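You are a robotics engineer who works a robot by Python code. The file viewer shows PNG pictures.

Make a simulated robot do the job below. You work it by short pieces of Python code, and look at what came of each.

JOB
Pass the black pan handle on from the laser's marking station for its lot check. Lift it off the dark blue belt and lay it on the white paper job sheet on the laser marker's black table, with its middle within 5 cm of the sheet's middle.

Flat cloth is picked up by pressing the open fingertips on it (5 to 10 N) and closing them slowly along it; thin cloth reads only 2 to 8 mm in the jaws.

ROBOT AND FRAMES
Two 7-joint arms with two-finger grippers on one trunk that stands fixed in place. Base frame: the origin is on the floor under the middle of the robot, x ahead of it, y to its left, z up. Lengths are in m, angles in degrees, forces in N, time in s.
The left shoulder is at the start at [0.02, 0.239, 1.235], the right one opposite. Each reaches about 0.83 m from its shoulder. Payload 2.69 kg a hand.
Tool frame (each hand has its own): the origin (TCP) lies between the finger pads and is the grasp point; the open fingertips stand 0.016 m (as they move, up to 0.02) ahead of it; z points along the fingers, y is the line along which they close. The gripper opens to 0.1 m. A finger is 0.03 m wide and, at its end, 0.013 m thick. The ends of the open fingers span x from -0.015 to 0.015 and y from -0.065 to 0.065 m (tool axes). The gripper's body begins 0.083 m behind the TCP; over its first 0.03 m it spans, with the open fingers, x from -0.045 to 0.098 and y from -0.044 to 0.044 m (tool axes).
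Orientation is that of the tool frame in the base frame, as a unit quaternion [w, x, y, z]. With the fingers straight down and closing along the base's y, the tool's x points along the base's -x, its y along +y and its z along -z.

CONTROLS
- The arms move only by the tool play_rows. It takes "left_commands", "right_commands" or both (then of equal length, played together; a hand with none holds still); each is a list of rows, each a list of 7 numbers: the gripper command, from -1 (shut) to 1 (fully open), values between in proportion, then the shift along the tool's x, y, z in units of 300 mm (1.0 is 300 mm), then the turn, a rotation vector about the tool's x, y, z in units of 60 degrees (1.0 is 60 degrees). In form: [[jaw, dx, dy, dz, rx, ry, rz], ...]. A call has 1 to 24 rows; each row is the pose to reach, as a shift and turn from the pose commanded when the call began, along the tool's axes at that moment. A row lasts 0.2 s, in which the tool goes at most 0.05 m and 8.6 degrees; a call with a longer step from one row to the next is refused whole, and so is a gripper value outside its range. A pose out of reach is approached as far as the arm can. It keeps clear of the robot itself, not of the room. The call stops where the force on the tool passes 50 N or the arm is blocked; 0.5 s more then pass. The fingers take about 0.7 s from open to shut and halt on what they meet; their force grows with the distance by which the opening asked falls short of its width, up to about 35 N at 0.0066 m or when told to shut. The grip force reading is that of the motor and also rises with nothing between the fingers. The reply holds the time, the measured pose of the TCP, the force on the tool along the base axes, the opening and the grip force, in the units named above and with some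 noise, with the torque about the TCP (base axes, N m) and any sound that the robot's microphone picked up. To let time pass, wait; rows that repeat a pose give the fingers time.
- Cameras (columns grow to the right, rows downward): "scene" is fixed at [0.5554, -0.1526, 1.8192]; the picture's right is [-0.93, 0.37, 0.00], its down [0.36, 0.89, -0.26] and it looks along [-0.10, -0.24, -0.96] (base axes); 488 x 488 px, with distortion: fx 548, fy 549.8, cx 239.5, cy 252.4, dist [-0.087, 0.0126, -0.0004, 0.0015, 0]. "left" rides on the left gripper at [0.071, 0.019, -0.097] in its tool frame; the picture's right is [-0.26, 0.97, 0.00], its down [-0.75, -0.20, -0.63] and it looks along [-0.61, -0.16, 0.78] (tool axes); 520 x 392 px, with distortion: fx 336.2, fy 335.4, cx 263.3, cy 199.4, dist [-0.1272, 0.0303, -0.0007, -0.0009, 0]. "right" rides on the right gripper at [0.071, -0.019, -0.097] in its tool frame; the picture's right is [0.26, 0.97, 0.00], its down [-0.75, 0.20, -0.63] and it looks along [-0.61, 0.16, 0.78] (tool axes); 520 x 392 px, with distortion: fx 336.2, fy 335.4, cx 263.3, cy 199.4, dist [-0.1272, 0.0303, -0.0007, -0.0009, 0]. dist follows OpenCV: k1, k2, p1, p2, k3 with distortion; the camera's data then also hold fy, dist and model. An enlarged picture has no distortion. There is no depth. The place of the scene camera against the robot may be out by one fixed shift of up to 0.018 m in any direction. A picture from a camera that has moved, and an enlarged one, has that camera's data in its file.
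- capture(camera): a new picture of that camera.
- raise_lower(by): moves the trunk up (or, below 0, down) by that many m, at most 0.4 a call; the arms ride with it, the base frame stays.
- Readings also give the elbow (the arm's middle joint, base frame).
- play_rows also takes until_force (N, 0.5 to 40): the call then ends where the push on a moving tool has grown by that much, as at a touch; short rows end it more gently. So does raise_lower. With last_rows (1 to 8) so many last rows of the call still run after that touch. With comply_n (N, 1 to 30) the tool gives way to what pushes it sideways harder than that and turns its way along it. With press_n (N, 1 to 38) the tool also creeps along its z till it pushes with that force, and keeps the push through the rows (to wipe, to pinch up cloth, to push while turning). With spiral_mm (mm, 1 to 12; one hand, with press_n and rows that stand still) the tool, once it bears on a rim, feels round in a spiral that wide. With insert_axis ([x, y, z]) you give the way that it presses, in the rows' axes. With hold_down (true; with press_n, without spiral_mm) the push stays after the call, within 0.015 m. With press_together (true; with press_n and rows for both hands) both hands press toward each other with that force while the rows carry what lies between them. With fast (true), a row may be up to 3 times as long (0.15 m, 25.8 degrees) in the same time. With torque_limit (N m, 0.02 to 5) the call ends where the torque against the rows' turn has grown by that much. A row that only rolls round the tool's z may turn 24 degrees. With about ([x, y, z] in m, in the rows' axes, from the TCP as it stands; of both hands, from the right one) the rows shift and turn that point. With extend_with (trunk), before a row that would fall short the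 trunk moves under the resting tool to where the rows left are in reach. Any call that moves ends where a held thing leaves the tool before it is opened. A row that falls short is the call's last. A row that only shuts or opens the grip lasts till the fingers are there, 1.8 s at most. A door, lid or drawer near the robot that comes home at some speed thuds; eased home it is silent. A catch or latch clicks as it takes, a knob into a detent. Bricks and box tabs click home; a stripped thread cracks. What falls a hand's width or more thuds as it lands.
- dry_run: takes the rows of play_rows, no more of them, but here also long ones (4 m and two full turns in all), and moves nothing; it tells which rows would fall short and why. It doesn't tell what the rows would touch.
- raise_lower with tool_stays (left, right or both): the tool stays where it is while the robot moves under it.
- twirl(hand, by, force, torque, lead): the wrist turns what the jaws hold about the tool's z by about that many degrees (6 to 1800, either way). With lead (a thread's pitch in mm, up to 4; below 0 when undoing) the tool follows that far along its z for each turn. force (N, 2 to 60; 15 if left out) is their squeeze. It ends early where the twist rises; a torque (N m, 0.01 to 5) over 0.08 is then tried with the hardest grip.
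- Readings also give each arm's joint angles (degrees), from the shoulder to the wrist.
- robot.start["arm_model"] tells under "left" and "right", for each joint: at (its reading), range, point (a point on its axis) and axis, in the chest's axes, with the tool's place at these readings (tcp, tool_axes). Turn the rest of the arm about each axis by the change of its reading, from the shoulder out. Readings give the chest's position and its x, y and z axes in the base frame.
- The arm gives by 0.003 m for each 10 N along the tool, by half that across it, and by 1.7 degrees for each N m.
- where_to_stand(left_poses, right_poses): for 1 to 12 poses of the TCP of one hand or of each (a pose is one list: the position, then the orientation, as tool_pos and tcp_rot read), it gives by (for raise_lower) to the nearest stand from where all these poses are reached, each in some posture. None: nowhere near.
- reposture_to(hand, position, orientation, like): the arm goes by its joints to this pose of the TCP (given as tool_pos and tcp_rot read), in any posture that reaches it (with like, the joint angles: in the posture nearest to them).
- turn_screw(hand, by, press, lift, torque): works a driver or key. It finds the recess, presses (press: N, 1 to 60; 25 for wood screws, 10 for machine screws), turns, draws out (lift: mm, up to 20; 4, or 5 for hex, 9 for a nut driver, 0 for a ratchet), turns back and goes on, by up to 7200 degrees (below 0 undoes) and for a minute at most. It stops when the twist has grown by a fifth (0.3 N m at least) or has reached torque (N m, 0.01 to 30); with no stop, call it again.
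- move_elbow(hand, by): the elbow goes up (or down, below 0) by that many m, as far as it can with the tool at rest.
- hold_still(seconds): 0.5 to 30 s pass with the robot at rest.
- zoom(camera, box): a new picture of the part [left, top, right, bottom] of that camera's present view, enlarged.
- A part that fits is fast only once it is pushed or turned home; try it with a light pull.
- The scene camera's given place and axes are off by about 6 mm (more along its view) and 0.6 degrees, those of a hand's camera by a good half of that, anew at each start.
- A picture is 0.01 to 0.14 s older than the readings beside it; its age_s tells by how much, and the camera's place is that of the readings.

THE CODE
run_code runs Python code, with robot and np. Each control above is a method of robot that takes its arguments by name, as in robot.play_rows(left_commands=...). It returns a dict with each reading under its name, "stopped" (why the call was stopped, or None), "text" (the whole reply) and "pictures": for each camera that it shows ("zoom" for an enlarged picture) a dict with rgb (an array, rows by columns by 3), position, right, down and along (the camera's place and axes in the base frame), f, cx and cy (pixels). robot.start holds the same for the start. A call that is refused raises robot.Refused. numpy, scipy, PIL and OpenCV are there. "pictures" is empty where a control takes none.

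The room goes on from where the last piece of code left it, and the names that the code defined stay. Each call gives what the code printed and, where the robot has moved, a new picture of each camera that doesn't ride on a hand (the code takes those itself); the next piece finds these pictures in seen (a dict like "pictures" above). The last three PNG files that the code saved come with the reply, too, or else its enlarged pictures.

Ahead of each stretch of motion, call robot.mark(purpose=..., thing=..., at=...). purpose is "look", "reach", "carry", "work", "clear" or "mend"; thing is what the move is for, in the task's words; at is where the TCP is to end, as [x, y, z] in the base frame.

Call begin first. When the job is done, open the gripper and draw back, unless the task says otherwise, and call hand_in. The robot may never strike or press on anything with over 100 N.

Request:
begin()

```text
The code runs in /workdir/runs/start0.
time_s: 0.0
left_tool_pos: [0.4255, -0.0716, 1.1611]
left_tcp_rot: [0.0, -0.001, 1.0, 0.001]
left_contact_force: [0.3, -0.2, 0.3]
left_ft_torque: [-0.04, -0.02, 0.0]
left_opening: 0.1002
left_grasp_force: 0.0
left_joint angles: [116.1, 0.7, 82.0, 80.7, 116.1, 87.2, -102.5]
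left_elbow: [0.3128, 0.2149, 1.3731]
right_tool_pos: [0.277, -0.4092, 1.2106]
right_tcp_rot: [-0.006, 0.0, 1.0, 0.001]
right_contact_force: [0.4, 0.2, 0.3]
right_ft_torque: [0.02, -0.03, 0.02]
right_opening: 0.1002
right_grasp_force: 0.1
right_joint angles: [171.9, -10.4, -45.1, 123.5, 15.6, -59.2, -52.7]
right_elbow: [0.0868, -0.2003, 1.5487]
trunk travel left (down, up): [-0.462, 0.228]
chest position: [0.0209, 0.0008, 1.2346]
chest axes: [[0.9999, 0.0001, -0.0172], [-0.0001, 1.0, 0.0], [0.0172, 0.0, 0.9999]]
at 0 s; pictures: scene
```

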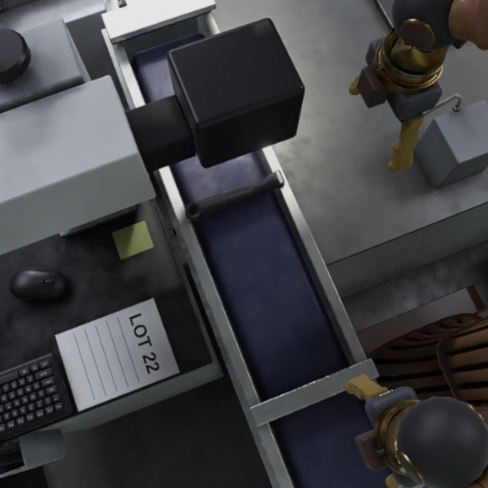

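```python
from PIL import Image
import cv2
print(robot.start.keys())
sc=robot.start['pictures']['scene']
print({k:v for k,v in sc.items() if k!='rgb'})
def save(p,n): Image.fromarray(np.asarray(p['rgb']).astype('uint8')).save(n)
z1=robot.zoom(camera='scene',box=[160,130,310,280])['pictures']['zoom']; save(z1,'z1.png')
L0=robot.capture(camera='left')['pictures']['left']; save(L0,'l0.png')
R0=robot.capture(camera='right')['pictures']['right']; save(R0,'r0.png')
for p in (z1,L0,R0): print({k:v for k,v in p.items() if k!='rgb'}, p['rgb'].shape)
print(robot.start['arm_model'])
```

```text
dict_keys(['stopped', 'text', 'time_s', 'left_tool_pos', 'left_tcp_rot', 'left_contact_force', 'left_ft_torque', 'left_opening', 'left_grasp_force', 'left_joint angles', 'left_elbow', 'right_tool_pos', 'right_tcp_rot', 'right_contact_force', 'right_ft_torque', 'right_opening', 'right_grasp_force', 'right_joint angles', 'right_elbow', 'trunk travel left (down, up)', 'chest position', 'chest axes', 'pictures', 'arm_model'])
{'position': array([ 0.5554, -0.1526,  1.8192]), 'right': array([-0.9278,  0.3732,  0.    ]), 'down': array([ 0.3599,  0.8949, -0.264 ]), 'along': array([-0.0985, -0.2449, -0.9645]), 'f': 548.0, 'cx': 239.5, 'cy': 252.4, 'fy': 549.8, 'dist': array([-0.087 ,  0.0126, -0.0004,  0.0015,  0.    ]), 'model': 'radial', 'age_s': 0.039}
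{'position': array([ 0.5554, -0.1526,  1.8192]), 'right': array([-0.9278,  0.3732,  0.    ]), 'down': array([ 0.3599,  0.8949, -0.264 ]), 'along': array([-0.0985, -0.2449, -0.9645]), 'f': 1772.0, 'cx': 258.8, 'cy': 397.8, 'age_s': 0.039} (488, 488, 3)
{'position': array([ 0.3525, -0.0523,  1.2603]), 'right': array([0.2571, 0.9664, 0.0024]), 'down': array([ 0.7514, -0.2014,  0.6284]), 'along': array([ 0.6077, -0.1597, -0.7779]), 'f': 336.2, 'cx': 263.3, 'cy': 199.4, 'fy': 335.4, 'dist': array([-0.1272,  0.0303, -0.0007, -0.0009,  0.    ]), 'model': 'radial', 'age_s': 0.034} (392, 520, 3)
{'position': array([ 0.2081, -0.4307,  1.3098]), 'right': array([-0.258 ,  0.9661,  0.0075]), 'down': array([0.7592, 0.198 , 0.6199]), 'along': array([ 0.5974,  0.1657, -0.7846]), 'f': 336.2, 'cx': 263.3, 'cy': 199.4, 'fy': 335.4, 'dist': array([-0.1272,  0.0303, -0.0007, -0.0009,  0.    ]), 'model': 'radial', 'age_s': 0.021} (392, 520, 3)
{'left': {'at': [116.14, 0.73, 82.03, 80.7, 116.09, 87.23, -102.47], 'range': [[-66.0, 170.0], [-23.0, 147.0], [-147.0, 147.0], [2.0, 144.0], [-164.0, 164.0], [-115.0, 115.0], [-172.0, 172.0]], 'point': [[-0.0013, 0.1698, 0.0004], [-0.0013, 0.2389, 0.0004], [0.0848, 0.2401, 0.0445], [0.2878, 0.2137, 0.1439], [0.3341, 0.1259, 0.1538], [0.3781, -0.0715, 0.1452], [0.38, -0.0714, 0.0902]], 'axis': [[0.0, -1.0, 0.0], [-0.456, 0.0, 0.89], [-0.8899, -0.0127, -0.456], [0.45, 0.1387, -0.8822], [-0.2173, 0.9752, 0.0424], [0.9758, 0.216, 0.0332], [-0.0337, -0.0015, 0.9994]], 'slides': [False, False, False, False, False, False, False], 'tcp': [0.385, -0.0711, -0.0597], 'tool_axes': [[-0.9994, 0.0, -0.0337], [-0.0001, 1.0, 0.0015], [0.0337, 0.0015, -0.9994]]}, 'right': {'at': [171.92, -10.43, -45.11, 123.45, 15.6, -59.18, -52.69], 'range': [[-66.0, 170.0], [-23.0, 147.0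], [-147.0, 147.0], [2.0, 144.0], [-164.0, 164.0], [-115.0, 115.0], [-172.0, 172.0]], 'point': [[-0.0013, -0.1697, 0.0004], [-0.0013, -0.2388, 0.0004], [0.0104, -0.2213, 0.0948], [0.059, -0.201, 0.3163], [0.1243, -0.2728, 0.293], [0.2316, -0.4106, 0.1909], [0.2327, -0.4104, 0.1359]], 'axis': [[0.0, -1.0, 0.0], [0.9923, 0.0, -0.1235], [0.1215, 0.181, 0.9759], [0.6873, 0.6941, -0.2143], [0.5306, -0.6811, -0.5045], [-0.7954, -0.6058, -0.0185], [0.0202, 0.004, -0.9998]], 'slides': [False, False, False, False, False, False, False], 'tcp': [0.2358, -0.4098, -0.0141], 'tool_axes': [[-0.9998, 0.0003, -0.0202], [0.0002, 1.0, 0.004], [0.0202, 0.004, -0.9998]]}}
at 0 s; pictures: z1.png, l0.png, r0.png
```

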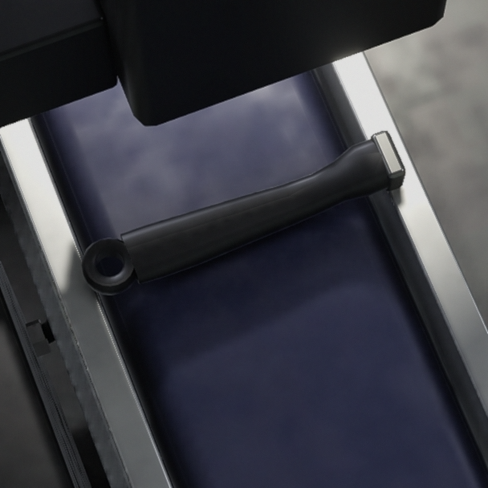

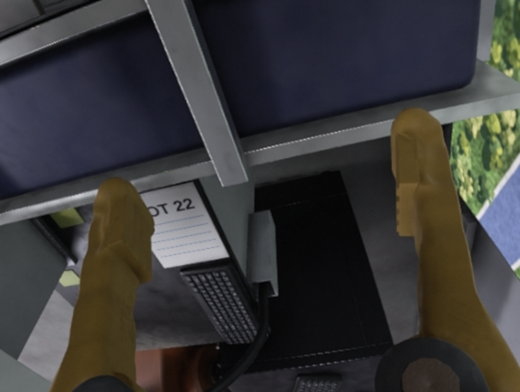

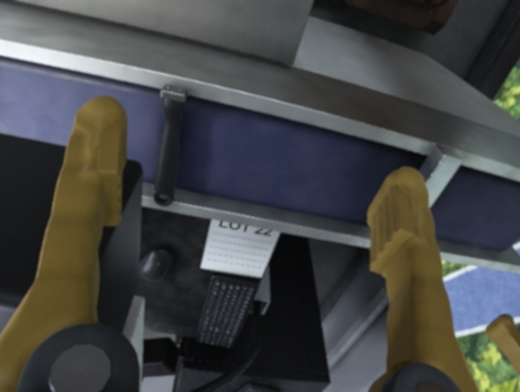

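```python
zs=robot.zoom(camera='scene',box=[0,0,488,488])['pictures']['zoom']
zr=robot.zoom(camera='right',box=[110,70,250,220])['pictures']['zoom']; save(zr,'zr.png')
zr2=robot.zoom(camera='right',box=[160,180,320,320])['pictures']['zoom']; save(zr2,'zr2.png')
z2=robot.zoom(camera='scene',box=[40,270,200,430])['pictures']['zoom']; save(z2,'z2.png')
for p in (zr,zr2,z2): print({k:v for k,v in p.items() if k!='rgb'}, p['rgb'].shape)
```

```text
{'position': array([ 0.2081, -0.4307,  1.3098]), 'right': array([-0.258 ,  0.9661,  0.0075]), 'down': array([0.7592, 0.198 , 0.6199]), 'along': array([ 0.5974,  0.1657, -0.7846]), 'f': 839.8, 'cx': 476.5, 'cy': 338.5, 'age_s': 0.021} (392, 520, 3)
{'position': array([ 0.2081, -0.4307,  1.3098]), 'right': array([-0.258 ,  0.9661,  0.0075]), 'down': array([0.7592, 0.198 , 0.6199]), 'along': array([ 0.5974,  0.1657, -0.7846]), 'f': 913.5, 'cx': 325.5, 'cy': 53.3, 'age_s': 0.021} (392, 520, 3)
{'position': array([ 0.5554, -0.1526,  1.8192]), 'right': array([-0.9278,  0.3732,  0.    ]), 'down': array([ 0.3599,  0.8949, -0.264 ]), 'along': array([-0.0985, -0.2449, -0.9645]), 'f': 1623.6, 'cx': 605.1, 'cy': -50.4, 'age_s': 0.039} (488, 488, 3)
at 0 s; pictures: zr.png, zr2.png, z2.png
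```

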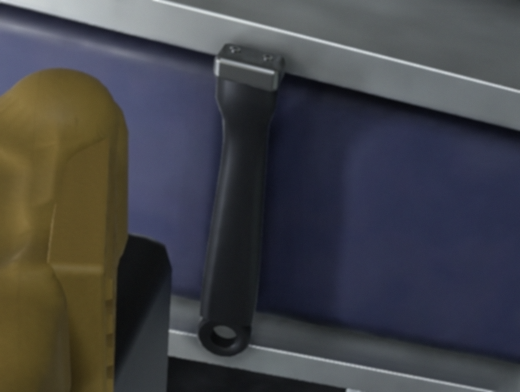

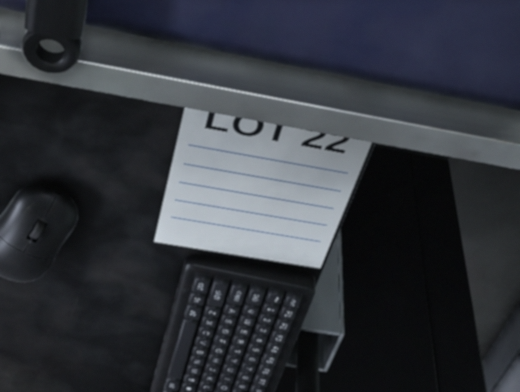

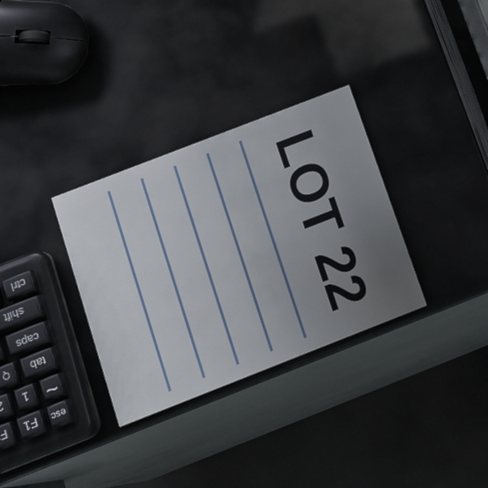

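```python
def ray(p,uv):
    u,v=uv
    if 'dist' in p:
        K=np.array([[p['f'],0,p['cx']],[0,p.get('fy',p['f']),p['cy']],[0,0,1]])
        x,y=cv2.undistortPoints(np.array([[[u,v]]],float),K,np.array(p['dist']))[0,0]
    else:
        x=(u-p['cx'])/p['f']; y=(v-p['cy'])/p.get('fy',p['f'])
    d=np.array(p['along'])+x*np.array(p['right'])+y*np.array(p['down'])
    return np.array(p['position']),d/np.linalg.norm(d)
def tri(*obs):
    A=np.zeros((3,3));b=np.zeros(3);rs=[ray(*o) for o in obs]
    for o,d in rs:
        M=np.eye(3)-np.outer(d,d);A+=M;b+=M@o
    X=np.linalg.solve(A,b)
    return X.round(4),[round(float(np.linalg.norm(np.cross(X-o,d))),4) for o,d in rs]
def onz(p,uv,z):
    o,d=ray(p,uv);return (o+d*(z-o[2])/d[2]).round(4)
def proj(p,X):
    d=np.array(X)-np.array(p['position'])
    c=np.array([d@p['right'],d@p['down'],d@p['along']])
    K=np.array([[p['f'],0,p['cx']],[0,p.get('fy',p['f']),p['cy']],[0,0,1]])
    return cv2.projectPoints(c[None],np.zeros(3),np.zeros(3),K,np.array(p.get('dist',np.zeros(5))))[0][0,0]
print('ring',tri((z1,(108,265)),(zr,(224,335))))
print('metal top',tri((z1,(388,153)),(zr,(247,72))))
print('sheet far -y',tri((z2,(52,198)),(zr2,(154,241))))
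print('sheet far +y',tri((z2,(119,427)),(zr2,(320,268))))
print('line',tri((z2,(240,141)),(zr2,(189,145))),tri((z2,(305,338)),(zr2,(348,174))))
zl=robot.zoom(camera='left',box=[120,130,300,290])['pictures']['zoom']; save(zl,'zl.png')
z3=robot.zoom(camera='scene',box=[80,0,330,250])['pictures']['zoom']; save(z3,'z3.png')
z4=robot.zoom(camera='scene',box=[200,290,398,488])['pictures']['zoom']; save(z4,'z4.png')
```

```text
ring (array([ 0.5141, -0.48  ,  0.9451]), [0.009, 0.009])
metal top (array([ 0.3571, -0.4792,  0.9578]), [0.0096, 0.0096])
sheet far -y (array([ 0.8383, -0.4028,  0.7876]), [0.0089, 0.0089])
sheet far +y (array([ 0.8425, -0.2535,  0.7839]), [0.0087, 0.0087])
line (array([ 0.7166, -0.3928,  0.788 ]), [0.0091, 0.0091]) (array([ 0.7199, -0.2615,  0.7842]), [0.0093, 0.0093])
at 0 s; pictures: zl.png, z3.png, z4.png
```

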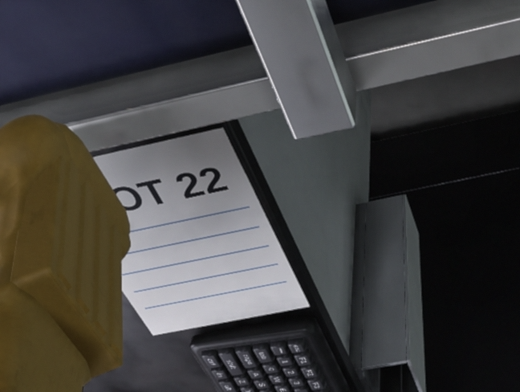

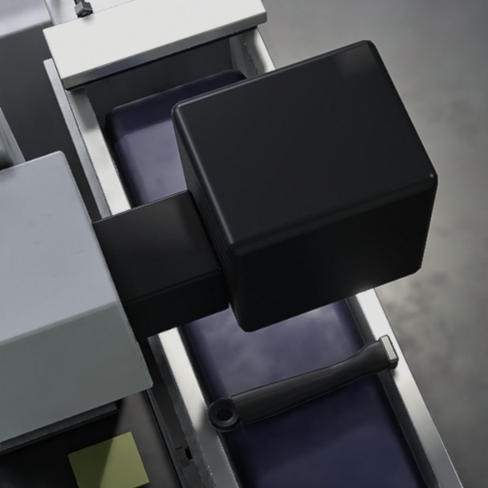

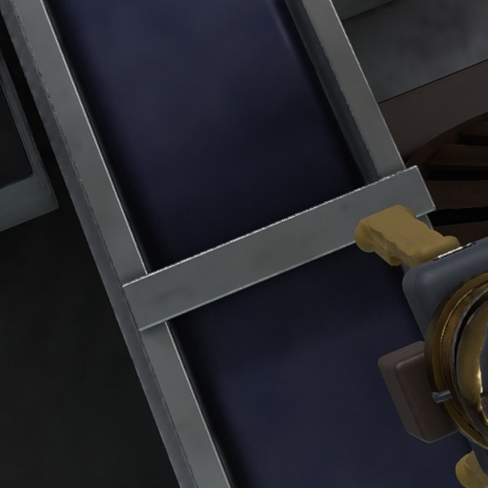

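```python
print(tri((zl,(309,306)),(zr2,(320,268))),tri((zl,(153,335)),(zr2,(154,241))),tri((zl,(249,207)),(zr2,(348,174))))
print(tri((zl,(309,306)),(z2,(119,427))),tri((zl,(153,335)),(z2,(52,198))),tri((zl,(249,207)),(z2,(305,338))),tri((zl,(223,127)),(z2,(427,305))))
print(tri((zl,(296,138)),(z4,(123,285))),tri((zl,(355,125)),(z4,(140,329))))
zr3=robot.zoom(camera='right',box=[0,110,260,392])['pictures']['zoom']
zr4=robot.zoom(camera='right',box=[360,100,520,260])['pictures']['zoom']
def saveg(p,n,g=0.55,s=2):
    a=(255*(np.asarray(p['rgb'])/255.)**g).astype('uint8'); im=Image.fromarray(a); im.resize((im.width*s,im.height*s),Image.LANCZOS).save(n)
saveg(zr3,'zr3.png');saveg(zr4,'zr4.png');saveg(zs,'zs.png')
```

```text
(array([ 0.854 , -0.2602,  0.783 ]), [0.0031, 0.0031]) (array([ 0.8537, -0.411 ,  0.7837]), [0.0032, 0.0032]) (array([ 0.7302, -0.2689,  0.783 ]), [0.0026, 0.0026])
(array([ 0.8297, -0.2461,  0.8115]), [0.0034, 0.0034]) (array([ 0.8274, -0.3893,  0.8135]), [0.0016, 0.0016]) (array([ 0.7093, -0.2528,  0.8151]), [0.0031, 0.0031]) (array([ 0.6345, -0.243 ,  0.8167]), [0.0026, 0.0026])
(array([ 0.5429, -0.1417,  0.9833]), [0.0031, 0.0031]) (array([ 0.5431, -0.1146,  0.983 ]), [0.0036, 0.0036])
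at 0 s; pictures: zr3.png, zr4.png, zs.png
```

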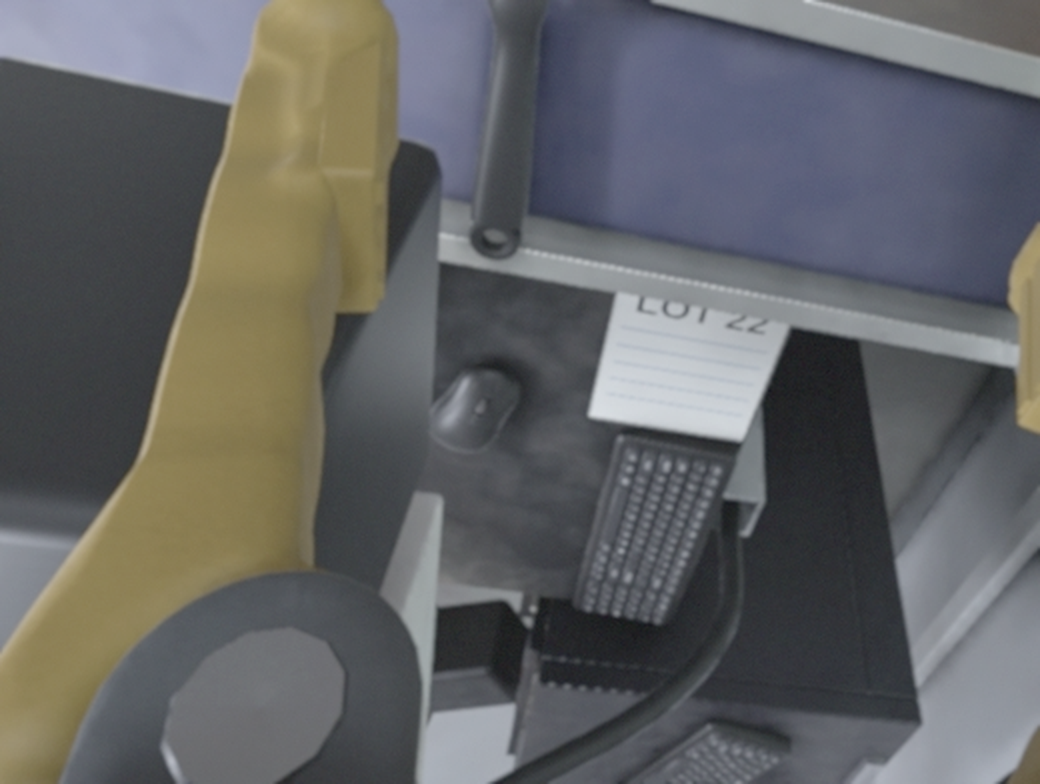

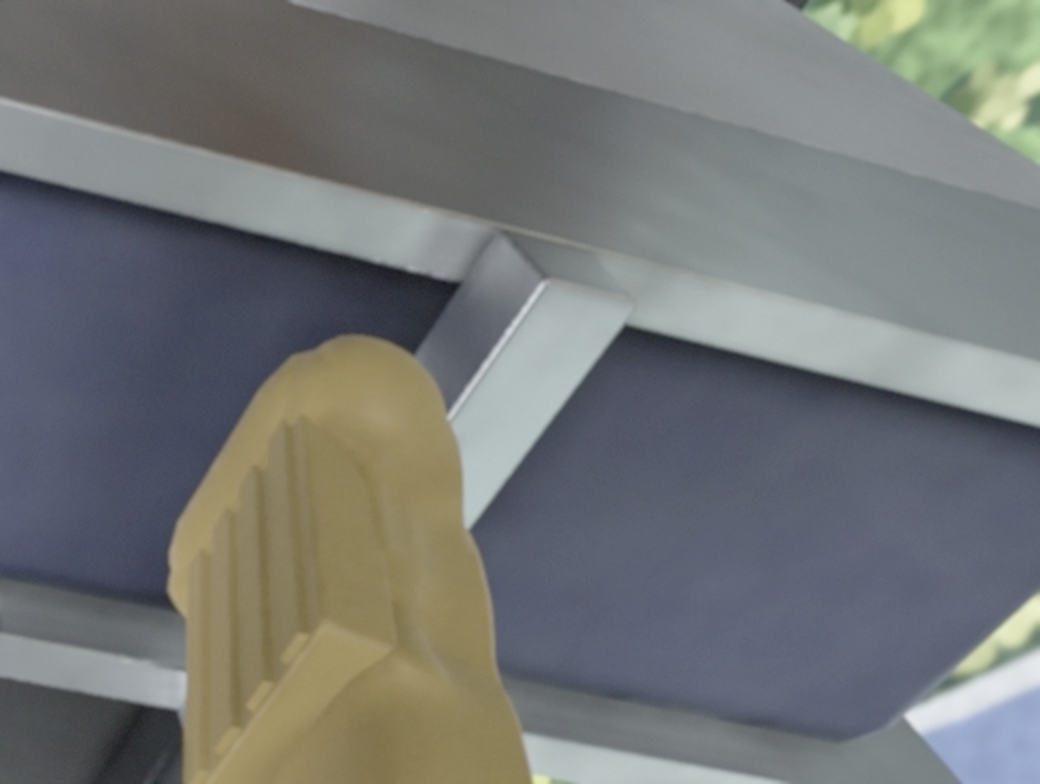

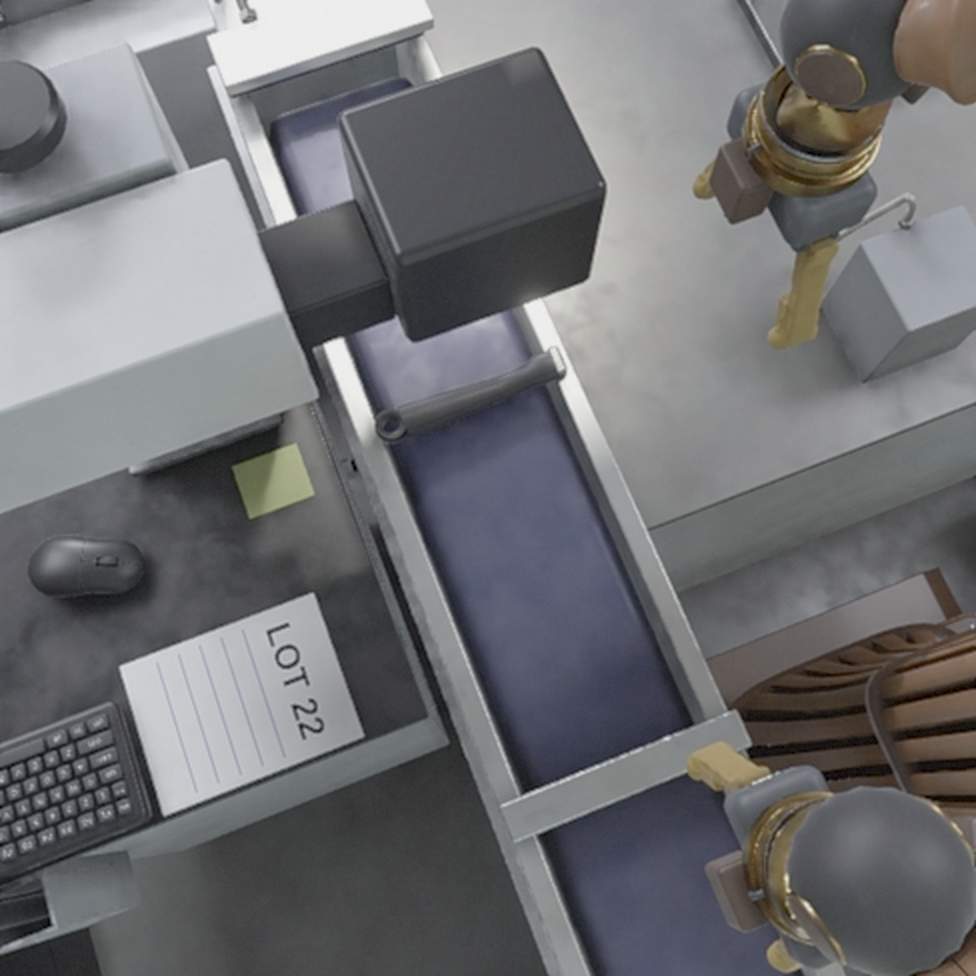

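```python
from scipy.optimize import least_squares
from scipy.spatial.transform import Rotation as Rot
obs={
'ring':[('s',z1,(108,265)),('r',zr,(224,335))],
'metal':[('s',z1,(388,153)),('r',zr,(247,72))],
'sh_f-':[('s',z2,(52,198)),('r',zr2,(154,241)),('l',zl,(153,335))],
'sh_f+':[('s',z2,(119,427)),('r',zr2,(320,268)),('l',zl,(309,306))],
'sh_n+':[('s',z2,(427,305)),('l',zl,(223,127))],
'l1-':[('s',z2,(240,141)),('r',zr2,(189,145))],
'l1+':[('s',z2,(305,338)),('r',zr2,(348,174)),('l',zl,(249,207))],
'l5-':[('s',z2,(109,191)),('r',zr2,(171,217)),('l',zl,(146,309))],
'l5+':[('s',z2,(170,391)),('r',zr2,(321,241)),('l',zl,(286,282))],
'bar_f-':[('s',z4,(123,285)),('l',zl,(296,138))],
'bar_f+':[('s',z4,(140,329)),('l',zl,(355,125))],
'bar_n-':[('s',z4,(417,167)),('r',zr4,(272,140))],
'bar_n+':[('s',z4,(436,209)),('r',zr4,(317,148.5))],
}
def adj(p,t,r):
    q=dict(p);R=Rot.from_rotvec(r).as_matrix()
    B=np.array([p['right'],p['down'],p['along']]).T
    q['position']=np.array(p['position'])+B@t
    B2=B@R
    q['right'],q['down'],q['along']=B2.T
    return q
def ba(obs,extra=None):
    names=list(obs)
    X0=np.array([tri(*[(p,uv) for c,p,uv in obs[n]])[0] for n in names])
    ci={'s':0,'r':1,'l':2}
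    def res(x):
        C=x[:18].reshape(3,6);X=x[18:].reshape(-1,3);r=[]
        for n,Xi in zip(names,X):
            for c,p,uv in obs[n]:
                q=adj(p,C[ci[c],:3],C[ci[c],3:]); r+=list((proj(q,Xi)-uv)/p['f']/0.0015)
        r+=list(C[0,:3]/0.011)+list(C[0,3:]/np.radians(.5))
        for k in (1,2): r+=list(C[k,:3]/0.003)+list(C[k,3:]/np.radians(.35))
        D=dict(zip(names,X))
        sh=[D[n][2] for n in names if n[:2] in('sh','l1','l5')]; r+=list((np.array(sh)-np.mean(sh))/0.001)
        sh=[D[n][2] for n in names if n[:3]=='bar']; r+=list((np.array(sh)-np.mean(sh))/0.001)
        return np.array(r)
    s=least_squares(res,np.r_[np.zeros(18),X0.ravel()],x_scale=0.01)
    return s.x[:18].reshape(3,6),dict(zip(names,s.x[18:].reshape(-1,3))),s.cost
C,P,cost=ba(obs);print(cost);print(C[:,:3].round(4),np.degrees(C[:,3:]).round(2))
for n in P: print(n,P[n].round(4))
S=lambda p:adj(p,C[0,:3],C[0,3:]);Rr=lambda p:adj(p,C[1,:3],C[1,3:]);Ll=lambda p:adj(p,C[2,:3],C[2,3:])
print(S(sc)['position']-sc['position'])
print('head bottom corner',tri((S(zs),(294,140)),(Rr(zr3),(218,77))))
print('tips',[proj(S(zs),[0.277,-0.4092+d,1.1946])*2 for d in(-.056,.056)],[proj(S(zs),[0.4255,-0.0716+d,1.145])*2 for d in(-.056,.056)])
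for z in (1.05,1.1,1.15,1.2,1.25,1.3):
    print(z,[onz(S(zs),np.array(uv)/2,z)[:2] for uv in [(590,280),(412,342),(605,187),(402,263),(540,46),(338,114)]])
print('grey corner',tri((S(zs),(319/2,399/2)),(Rr(zr3),(443/2,495/2))))
```

```text
3.592122846362342
[[-0.0116 -0.0047 -0.0018]
 [ 0.0008  0.0012 -0.0006]
 [-0.0006 -0.0017  0.0005]] [[ 0.27 -0.34 -0.21]
 [-0.09  0.06  0.2 ]
 [ 0.19  0.07  0.07]]
ring [ 0.525  -0.4884  0.9394]
metal [ 0.3653 -0.4881  0.9503]
sh_f- [ 0.8511 -0.4093  0.7842]
sh_f+ [ 0.8518 -0.2589  0.784 ]
sh_n+ [ 0.6503 -0.2577  0.7839]
l1- [ 0.7279 -0.3993  0.7842]
l1+ [ 0.7283 -0.2674  0.7842]
l5- [ 0.8164 -0.3997  0.7843]
l5+ [ 0.8163 -0.2677  0.7842]
bar_f- [ 0.5555 -0.1519  0.9574]
bar_f+ [ 0.5556 -0.1231  0.9574]
bar_n- [ 0.352  -0.1499  0.9575]
bar_n+ [ 0.3511 -0.1219  0.9569]
[ 0.00921336 -0.00805585  0.00297132]
head bottom corner (array([ 0.3551, -0.48  ,  1.1067]), [0.0005, 0.0005])
tips [array([715.92685169, 196.69582914]), array([789.83157012, 339.74156795])] [array([712.70469375, 765.24086348]), array([792.47339915, 945.35633139])]
1.05 [array([ 0.337 , -0.5042]), array([ 0.4894, -0.5066]), array([ 0.292 , -0.5776]), array([ 0.4724, -0.5746]), array([ 0.2892, -0.7249]), array([ 0.4738, -0.7257])]
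1.1 [array([ 0.3517, -0.4819]), array([ 0.4942, -0.4842]), array([ 0.3096, -0.5506]), array([ 0.4784, -0.5478]), array([ 0.307 , -0.6884]), array([ 0.4797, -0.6891])]
1.15 [array([ 0.3665, -0.4597]), array([ 0.4991, -0.4618]), array([ 0.3273, -0.5236]), array([ 0.4844, -0.521 ]), array([ 0.3249, -0.6519]), array([ 0.4856, -0.6525])]
1.2 [array([ 0.3812, -0.4374]), array([ 0.504 , -0.4394]), array([ 0.345 , -0.4966]), array([ 0.4903, -0.4942]), array([ 0.3427, -0.6153]), array([ 0.4915, -0.6159])]
1.25 [array([ 0.396 , -0.4152]), array([ 0.5089, -0.417 ]), array([ 0.3626, -0.4696]), array([ 0.4963, -0.4674]), array([ 0.3605, -0.5788]), array([ 0.4973, -0.5794])]
1.3 [array([ 0.4107, -0.393 ]), array([ 0.5137, -0.3946]), array([ 0.3803, -0.4426]), array([ 0.5023, -0.4406]), array([ 0.3784, -0.5422]), array([ 0.5032, -0.5428])]
grey corner (array([ 0.5736, -0.479 ,  1.0725]), [0.0002, 0.0002])
at 0 s; pictures: none, as the robot has not moved
```

```python
def onx(p,uv,x):
    o,d=ray(p,uv);return (o+d*(x-o[0])/d[0]).round(4)
def ony(p,uv,y):
    o,d=ray(p,uv);return (o+d*(y-o[1])/d[1]).round(4)
print('bar bottom',onx(Rr(zr4),(251.5,115),0.352),ony(Rr(zr4),(251.5,115),-0.15))
for z in (0.925,0.93,0.935):
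    print(z,'scene far rail out/in',onz(S(z1),(0,128),z),onz(S(z1),(28,120),z),onz(S(z1),(135,487),z),onz(S(z1),(172,487),z),'near in/out',onz(S(z1),(332,64),z),onz(S(z1),(362,52),z))
    print('  right far rail in/out',onz(Rr(zr2),(260,92),z),onz(Rr(zr2),(260,121),z),'near in/out',onz(Rr(zr),(400,103),z),onz(Rr(zr),(400,60),z))
print('metal face',[onx(Rr(zr),uv,0.361) for uv in [(222,44),(285,55),(215,57),(279,70)]])
za=robot.zoom(camera='scene',box=[310,0,488,178])['pictures']['zoom']; saveg(za,'za.png')
zb=robot.zoom(camera='scene',box=[338,338,488,488])['pictures']['zoom']; saveg(zb,'zb.png')
zc=robot.zoom(camera='scene',box=[180,140,290,250])['pictures']['zoom']; saveg(zc,'zc.png')
for p in (za,zb,zc): print(p['f'],p['cx'],p['cy'])
```

```text
bar bottom [ 0.352  -0.1489  0.9296] [ 0.3514 -0.15    0.9311]
0.925 scene far rail out/in [ 0.5518 -0.5903  0.925 ] [ 0.5359 -0.5891  0.925 ] [ 0.5537 -0.3738  0.925 ] [ 0.5359 -0.3667  0.925 ] near in/out [ 0.3678 -0.5584  0.925 ] [ 0.3496 -0.559   0.925 ]
  right far rail in/out [ 0.539  -0.3759  0.925 ] [ 0.5604 -0.3712  0.925 ] near in/out [ 0.3731 -0.42    0.925 ] [ 0.3527 -0.4242  0.925 ]
0.93 scene far rail out/in [ 0.5518 -0.5879  0.93  ] [ 0.536  -0.5867  0.93  ] [ 0.5538 -0.3726  0.93  ] [ 0.536  -0.3656  0.93  ] near in/out [ 0.3689 -0.5562  0.93  ] [ 0.3508 -0.5568  0.93  ]
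  right far rail in/out [ 0.5347 -0.3765  0.93  ] [ 0.5558 -0.3719  0.93  ] near in/out [ 0.371  -0.4201  0.93  ] [ 0.3508 -0.4242  0.93  ]
0.935 scene far rail out/in [ 0.5519 -0.5855  0.935 ] [ 0.5362 -0.5844  0.935 ] [ 0.5538 -0.3714  0.935 ] [ 0.5362 -0.3644  0.935 ] near in/out [ 0.37  -0.554  0.935] [ 0.352  -0.5545  0.935 ]
  right far rail in/out [ 0.5304 -0.3772  0.935 ] [ 0.5513 -0.3727  0.935 ] near in/out [ 0.3688 -0.4202  0.935 ] [ 0.3489 -0.4243  0.935 ]
metal face [array([ 0.361 , -0.502 ,  0.9372]), array([ 0.361 , -0.4751,  0.9319]), array([ 0.361 , -0.5015,  0.9528]), array([ 0.361 , -0.4747,  0.95  ])]
1435.1 -185.2 682.2
1695.5 -306.0 -264.5
2420.2 264.0 497.8
at 0 s; pictures: za.png, zb.png, zc.png
```

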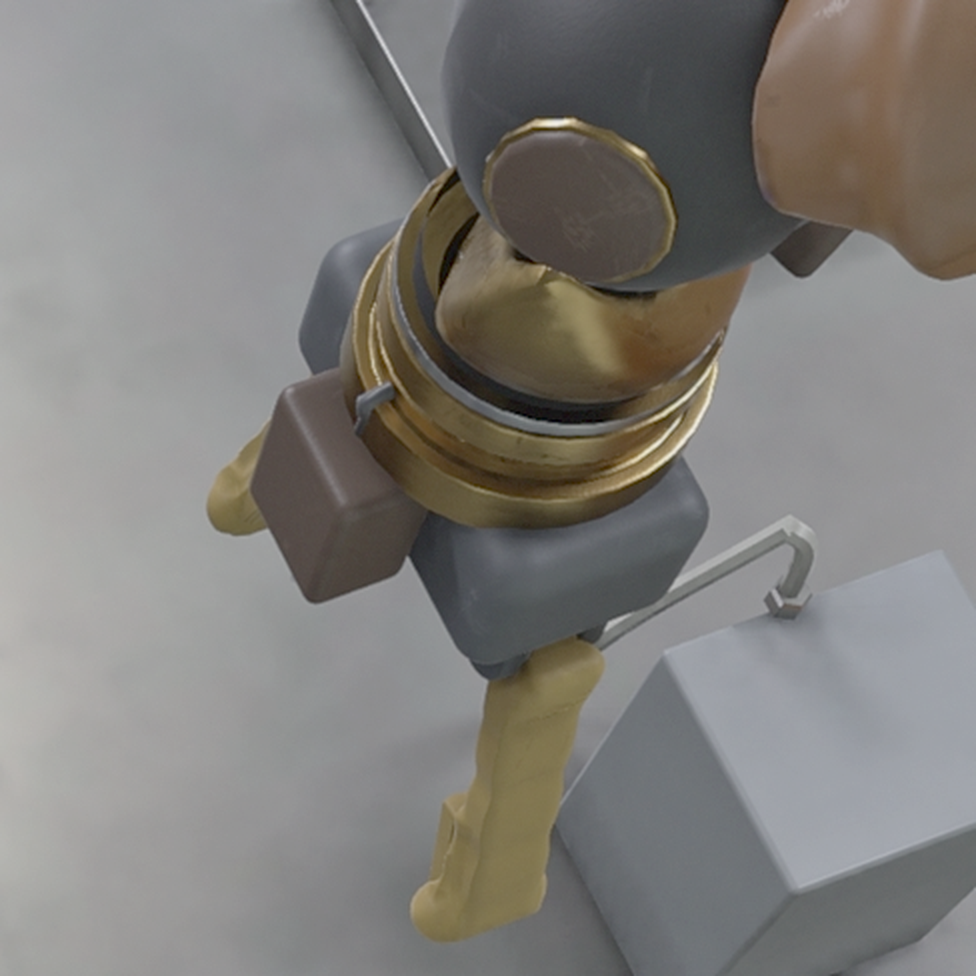

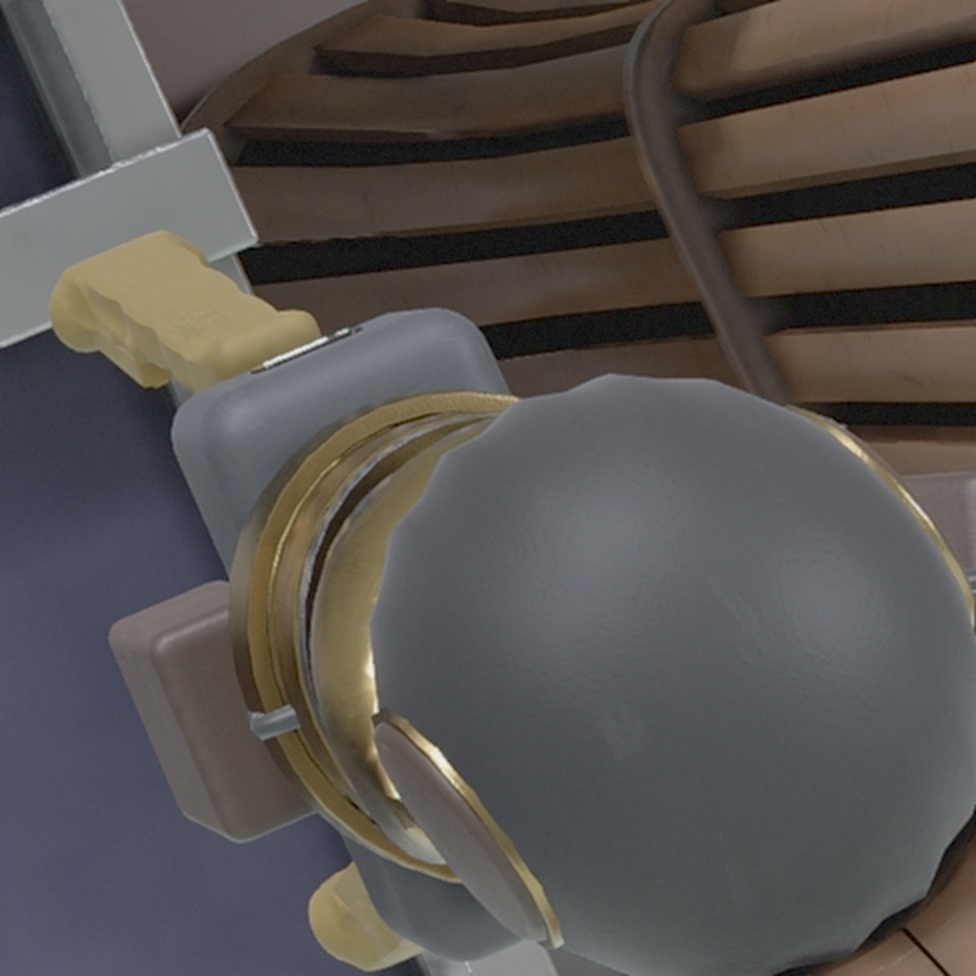

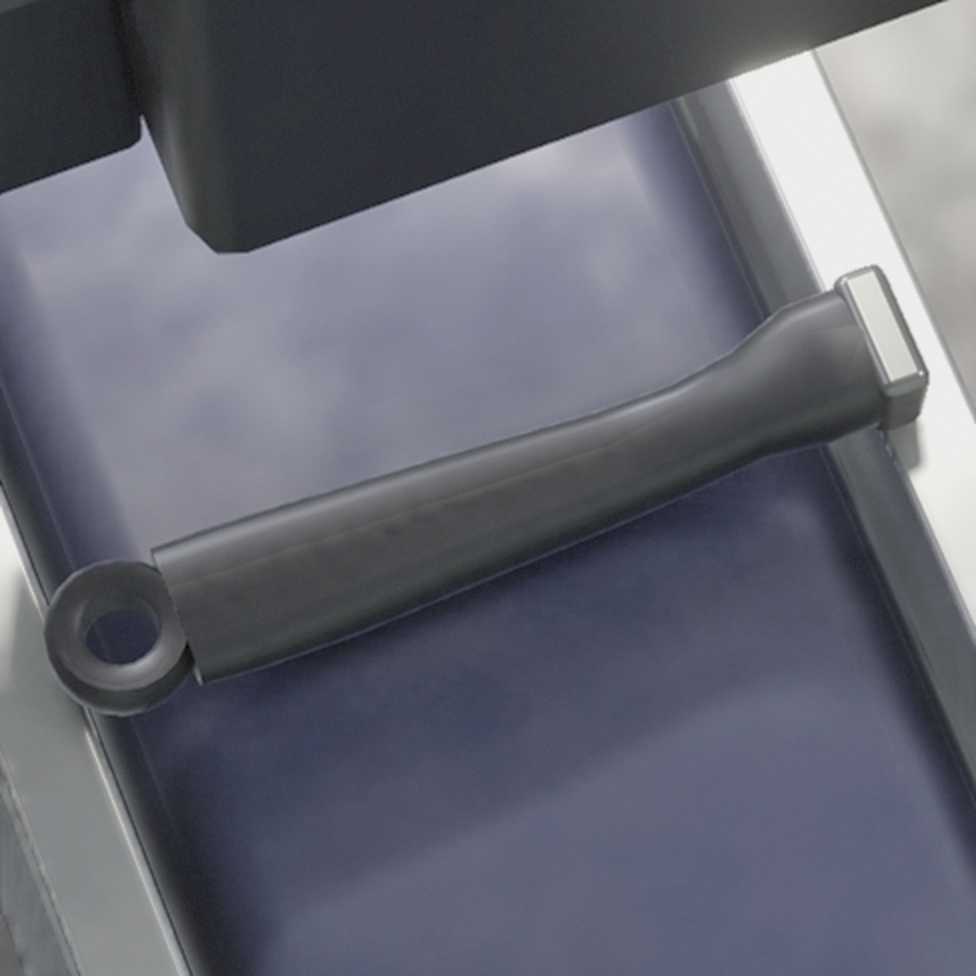

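```python
am=robot.start['arm_model']['right']
q_at=np.array(am['at']);AP=np.array(am['point']);AX=np.array(am['axis']);AX/=np.linalg.norm(AX,axis=1)[:,None];RNG=np.array(am['range'])
CH=np.array(robot.start['chest axes']).T;CP=np.array(robot.start['chest position'])
def fk(q,dz=0):
    R=np.eye(3);t=np.zeros(3);pts=[]
    for i in range(7):
        pts.append(R@AP[i]+t)
        Ri=Rot.from_rotvec(AX[i]*np.radians(q[i]-q_at[i])).as_matrix()
        t=t+R@(AP[i]-Ri@AP[i]);R=R@Ri
    c=CP+[0,0,dz]
    return CH@(R@am['tcp']+t)+c, CH@R@np.array(am['tool_axes']).T, np.array(pts)@CH.T+c
print(fk(q_at))
def Q2R(q): return Rot.from_quat([q[1],q[2],q[3],q[0]]).as_matrix()
def R2Q(R):
    q=Rot.from_matrix(R).as_quat();return [float(q[3]),float(q[0]),float(q[1]),float(q[2])]
print(Q2R(robot.start['right_tcp_rot']))
for e in (2,8,12,16,20,25,30,40):
    q=q_at.copy();q[3]=e;_,_,p=fk(q);print(e,np.linalg.norm(p[5]-p[1]).round(4))
RD=np.diag([-1.,1,-1])
def ori(a,b,psi=0):
    # a: fingers lean forward, b: wrist leans to +y (about the handle axis), psi: yaw
    return (Rot.from_euler('z',psi,degrees=True)*Rot.from_euler('x',-b,degrees=True)*Rot.from_euler('y',-a,degrees=True)).as_matrix()@RD
print(ori(30,10)[:,2])
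ENV={'head':([.353,-.60,1.103],[.497,-.478,1.235]),'lens':([.385,-.585,1.06],[.47,-.497,1.105]),'neck':([.497,-.585,1.11],[.574,-.49,1.22]),
'housing':([.572,-.6,1.07],[1.1,-.477,1.245]),'conv':([.35,-.8,.5],[.556,.2,.931]),'flange':([.34,-.8,.5],[.57,.2,.915]),'table':([.57,-.9,.5],[1.2,-.25,.784]),
'kbd':([.858,-.40,.78],[1.2,-.25,.81]),'bar':([.35,-.152,.93],[.556,-.121,.958])}
def dbox(X,b):
    lo,hi=np.array(b[0]),np.array(b[1]);d=np.maximum(lo-X,X-hi)
    return np.linalg.norm(np.maximum(d,0),axis=-1)+np.minimum(d.max(-1),0)
def boxpts(lo,hi,n=4):
    g=np.stack(np.meshgrid(*[np.linspace(a,b,n) for a,b in zip(lo,hi)]),-1).reshape(-1,3);return np.c_[g,np.zeros(len(g))]
ang=np.linspace(0,2*np.pi,16,endpoint=False)
TOOL={'body':np.r_[boxpts([-.022,-.05,-.113],[.022,.05,-.07],5),boxpts([-.048,-.018,-.113],[0,.018,-.083])],
'ring':np.array([[.038*np.cos(a),.038*np.sin(a),z,0] for a in ang for z in np.arange(-.205,-.109,.0095)]+[[0,0,-.205,.039]]),
'cam':boxpts([.04,-.048,-.135],[.103,.008,-.083],4)}
def clear(p,R,pts=None,skip=()):
    out={}
    parts={k:(v[:,:3]@R.T+p,v[:,3]) for k,v in TOOL.items()}
    if pts is not None:
        s=np.linspace(0,1,25)[:,None];w=p-0.205*R[:,2]
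        parts['fore']=(w+(pts[3]-w)*s,0.039+0.02*s[:,0])
    for k,(X,r) in parts.items():
        for e,b in ENV.items():
            if e not in skip: out[k+'/'+e]=float((dbox(X,b)-r).min())
    return sorted([(round(v,3),k) for k,v in out.items()])
for gx in (0.405,0.42):
  for a in (15,20,25,30,35,40):
    print(gx,a,[(b,clear(np.array([gx,-.488,.943]),ori(a,b),skip=('conv','flange'))[0][0]) for b in (0,10,15,20,25)],[c for c in clear(np.array([gx,-.488,.943]),ori(a,15)) if 'conv' in c[1]][0])
```

```text
(array([ 0.25647488, -0.40897642,  1.21644565]), array([[-1.00004749e+00,  1.68780000e-04,  3.00102000e-03],
       [ 2.00020000e-04,  1.00000002e+00,  4.00202000e-03],
       [-3.00142000e-03,  3.99616000e-03, -1.00004746e+00]]), array([[ 0.01962398, -0.16890013,  1.23502232],
       [ 0.01963089, -0.23800013,  1.23502232],
       [ 0.03295165, -0.22049896,  1.32921164],
       [ 0.08535456, -0.2001941 ,  1.54985357],
       [ 0.15025445, -0.27198757,  1.52543274],
       [ 0.25580138, -0.40977684,  1.42149739],
       [ 0.25595525, -0.40957673,  1.36648397]]))
[[-9.99928003e-01  1.19995560e-05 -1.19995560e-02]
 [-1.19995560e-05  9.99998000e-01  1.99992600e-03]
 [ 1.19995560e-02  1.99992600e-03 -9.99926003e-01]]
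2 0.621
8 0.6227
12 0.6229
16 0.6223
20 0.621
25 0.6182
30 0.6143
40 0.603
[ 0.5        -0.15038373 -0.85286853]
0.405 15 [(0, -0.038), (10, -0.015), (15, -0.007), (20, 0.0), (25, 0.008)] (0.059, 'body/conv')
0.405 20 [(0, -0.021), (10, -0.009), (15, -0.002), (20, 0.001), (25, 0.008)] (0.055, 'body/conv')
0.405 25 [(0, -0.01), (10, -0.005), (15, 0.005), (20, 0.005), (25, 0.008)] (0.051, 'body/conv')
0.405 30 [(0, -0.005), (10, 0.004), (15, 0.009), (20, 0.014), (25, 0.015)] (0.047, 'body/conv')
0.405 35 [(0, 0.005), (10, 0.011), (15, 0.021), (20, 0.023), (25, 0.022)] (0.042, 'body/conv')
0.405 40 [(0, 0.012), (10, 0.015), (15, 0.023), (20, 0.03), (25, 0.029)] (0.038, 'body/conv')
0.42 15 [(0, -0.049), (10, -0.016), (15, -0.007), (20, -0.001), (25, 0.008)] (0.059, 'body/conv')
0.42 20 [(0, -0.036), (10, -0.015), (15, -0.006), (20, -0.0), (25, 0.008)] (0.055, 'body/conv')
0.42 25 [(0, -0.02), (10, -0.009), (15, -0.004), (20, 0.0), (25, 0.008)] (0.051, 'body/conv')
0.42 30 [(0, -0.01), (10, -0.002), (15, 0.002), (20, 0.002), (25, 0.008)] (0.047, 'body/conv')
0.42 35 [(0, -0.003), (10, 0.004), (15, 0.01), (20, 0.011), (25, 0.011)] (0.042, 'body/conv')
0.42 40 [(0, 0.001), (10, 0.012), (15, 0.02), (20, 0.019), (25, 0.019)] (0.037, 'body/conv')
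at 0 s; pictures: none, as the robot has not moved
```

```python
fk0=fk
def fk(q,dz=0):
    p,R,pts=fk0(q,dz);return CH@p,CH@R,pts@CH.T
SH=fk(q_at)[2][1];print(SH,fk(q_at)[0])
def elbow_up(w,dz):
    s=SH+[0.0172*dz,0,dz];d=w-s;L=np.linalg.norm(d)
    if L>0.617: return None
    u=d/L;a=(0.3238**2-0.299**2+L*L)/(2*L);h=np.sqrt(max(0.3238**2-a*a,0));n=np.array([0,0,1.])-u[2]*u;n/=np.linalg.norm(n)
    return s+a*u+h*n
MID=np.array([0.751,-0.334])
def best_place(a,b,gx,err,mism=0):
    best=(-1,)
    for psi in range(-10,91,10):
        R=ori(a-mism,b,psi);off=0.45-gx
        p=np.r_[MID+[-err,0]-off*np.array([np.cos(np.radians(psi)),np.sin(np.radians(psi))]),0.795]-0.005*R[:,2]
        w=p-0.205*R[:,2]
        for dz in (-0.04,-.08,-.12,-.16,-.2):
            e=elbow_up(w,dz)
            if e is None: continue
            c=[k for k in clear(p,R,[0,0,0,e]) if 'table' not in k[1] or k[0]<0.015]
            if c[0][0]>best[0]: best=(c[0][0],c[0][1],psi,dz)
    return best
for a,b in [(0,25),(10,25),(15,22),(20,22),(25,20),(30,15),(35,12),(40,5)]:
    for gx in (0.41,):
        print(a,b,gx,'grasp',clear(np.array([gx,-.488,.941])-0.005*ori(a,b)[:,2],ori(a,b),skip=('conv','flange','lens'))[0],[best_place(a,b,gx,e) for e in (0.0,.012,.025)])
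```

```text
[ 0.04089511 -0.23799817  1.23456117] [ 0.277413   -0.40895077  1.21191264]
0 25 0.41 grasp (0.016, 'cam/head') [(-1,), (0.033, 'fore/conv', 60, -0.16), (0.036, 'fore/conv', 70, -0.12)]
10 25 0.41 grasp (0.021, 'ring/head') [(0.03, 'cam/flange', 50, -0.16), (0.033, 'fore/conv', 60, -0.12), (0.032, 'fore/conv', 70, -0.12)]
15 22 0.41 grasp (0.014, 'ring/head') [(0.031, 'cam/flange', 50, -0.16), (0.031, 'fore/conv', 60, -0.16), (0.03, 'fore/conv', 70, -0.16)]
20 22 0.41 grasp (0.013, 'ring/head') [(0.027, 'fore/conv', 50, -0.12), (0.026, 'fore/conv', 60, -0.16), (0.024, 'fore/conv', 60, -0.08)]
25 20 0.41 grasp (0.011, 'ring/head') [(0.022, 'fore/conv', 50, -0.12), (0.019, 'fore/conv', 60, -0.16), (0.02, 'fore/conv', 60, -0.12)]
30 15 0.41 grasp (0.007, 'ring/head') [(0.014, 'fore/conv', 50, -0.2), (0.017, 'fore/conv', 50, -0.12), (0.014, 'fore/conv', 60, -0.16)]
35 12 0.41 grasp (0.014, 'ring/head') [(0.01, 'fore/conv', 40, -0.12), (0.008, 'fore/conv', 50, -0.16), (0.007, 'fore/conv', 50, -0.12)]
40 5 0.41 grasp (0.023, 'ring/head') [(0.0, 'fore/conv', 40, -0.16), (-0.001, 'fore/conv', 40, -0.12), (-0.003, 'fore/conv', 50, -0.2)]
at 0 s; pictures: none, as the robot has not moved
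```

```python
ze=robot.zoom(camera='scene',box=[190,230,272,312])['pictures']['zoom']; saveg(ze,'ze.png',0.45)
zf=robot.zoom(camera='left',box=[380,0,520,130])['pictures']['zoom']; saveg(zf,'zf.png',0.45)
zg=robot.zoom(camera='right',box=[130,70,230,140])['pictures']['zoom']; saveg(zg,'zg.png',0.5)
print(tri((Ll(L0),(471,82)),(Rr(zr4),(435,365))))
Rg=ori(10,25);Pg=np.array([0.412,-.488,.941])-0.005*Rg[:,2]
def place_pose(psi,err=0.008,a=10,b=25,off=0.038):
    R=ori(a,b,psi);return np.r_[MID+[-err,0]-off*np.array([np.cos(np.radians(psi)),np.sin(np.radians(psi))]),0.795]-0.005*R[:,2],R
for psi in (45,55,65):
  for err in (0,0.01):
    p,R=place_pose(psi,err)
    print(psi,err,p.round(3),robot.where_to_stand(right_poses=[list(map(float,p))+R2Q(R)])['text'])
p,R=place_pose(55,.01)
print(robot.where_to_stand(right_poses=[list(map(float,Pg))+R2Q(Rg),list(map(float,p))+R2Q(R)])['text'])
def row(p0,R0_,p,R,jaw):
    return [float(jaw)]+list(map(float,R0_.T@(np.array(p)-p0)/0.3))+list(map(float,np.degrees(Rot.from_matrix(R0_.T@R).as_rotvec())/60))
st=robot.start
p0=np.array(st['right_tool_pos']);R00=Q2R(st['right_tcp_rot'])
print(robot.dry_run(right_commands=[row(p0,R00,[.39,-.41,1.02],Rg,0),row(p0,R00,Pg,Rg,0),row(p0,R00,[.43,-.38,1.02],Rg,0),row(p0,R00,[.68,-.35,1.0],R,0),row(p0,R00,p,R,0)])['text'])
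```

```text
(array([0.5237, 0.1426, 0.9043]), [0.0009, 0.0009])
45 0 [ 0.722 -0.36   0.799] by: None
45 0.01 [ 0.712 -0.36   0.799] by: None
55 0 [ 0.727 -0.365  0.799] by: None
55 0.01 [ 0.717 -0.365  0.799] by: None
65 0 [ 0.733 -0.368  0.799] by: None
65 0.01 [ 0.723 -0.368  0.799] by: None
by: None
right hand would fall short: row 3, 5 (row 3: the arm would meet the robot's body; short by 0.005 m and 0.0 degrees; the last pose is in reach with the trunk moved by -0.15 m; with extend_with the robot looks for a place from which the rows are in reach)
at 0 s; pictures: scene, ze.png, zf.png, zg.png
```

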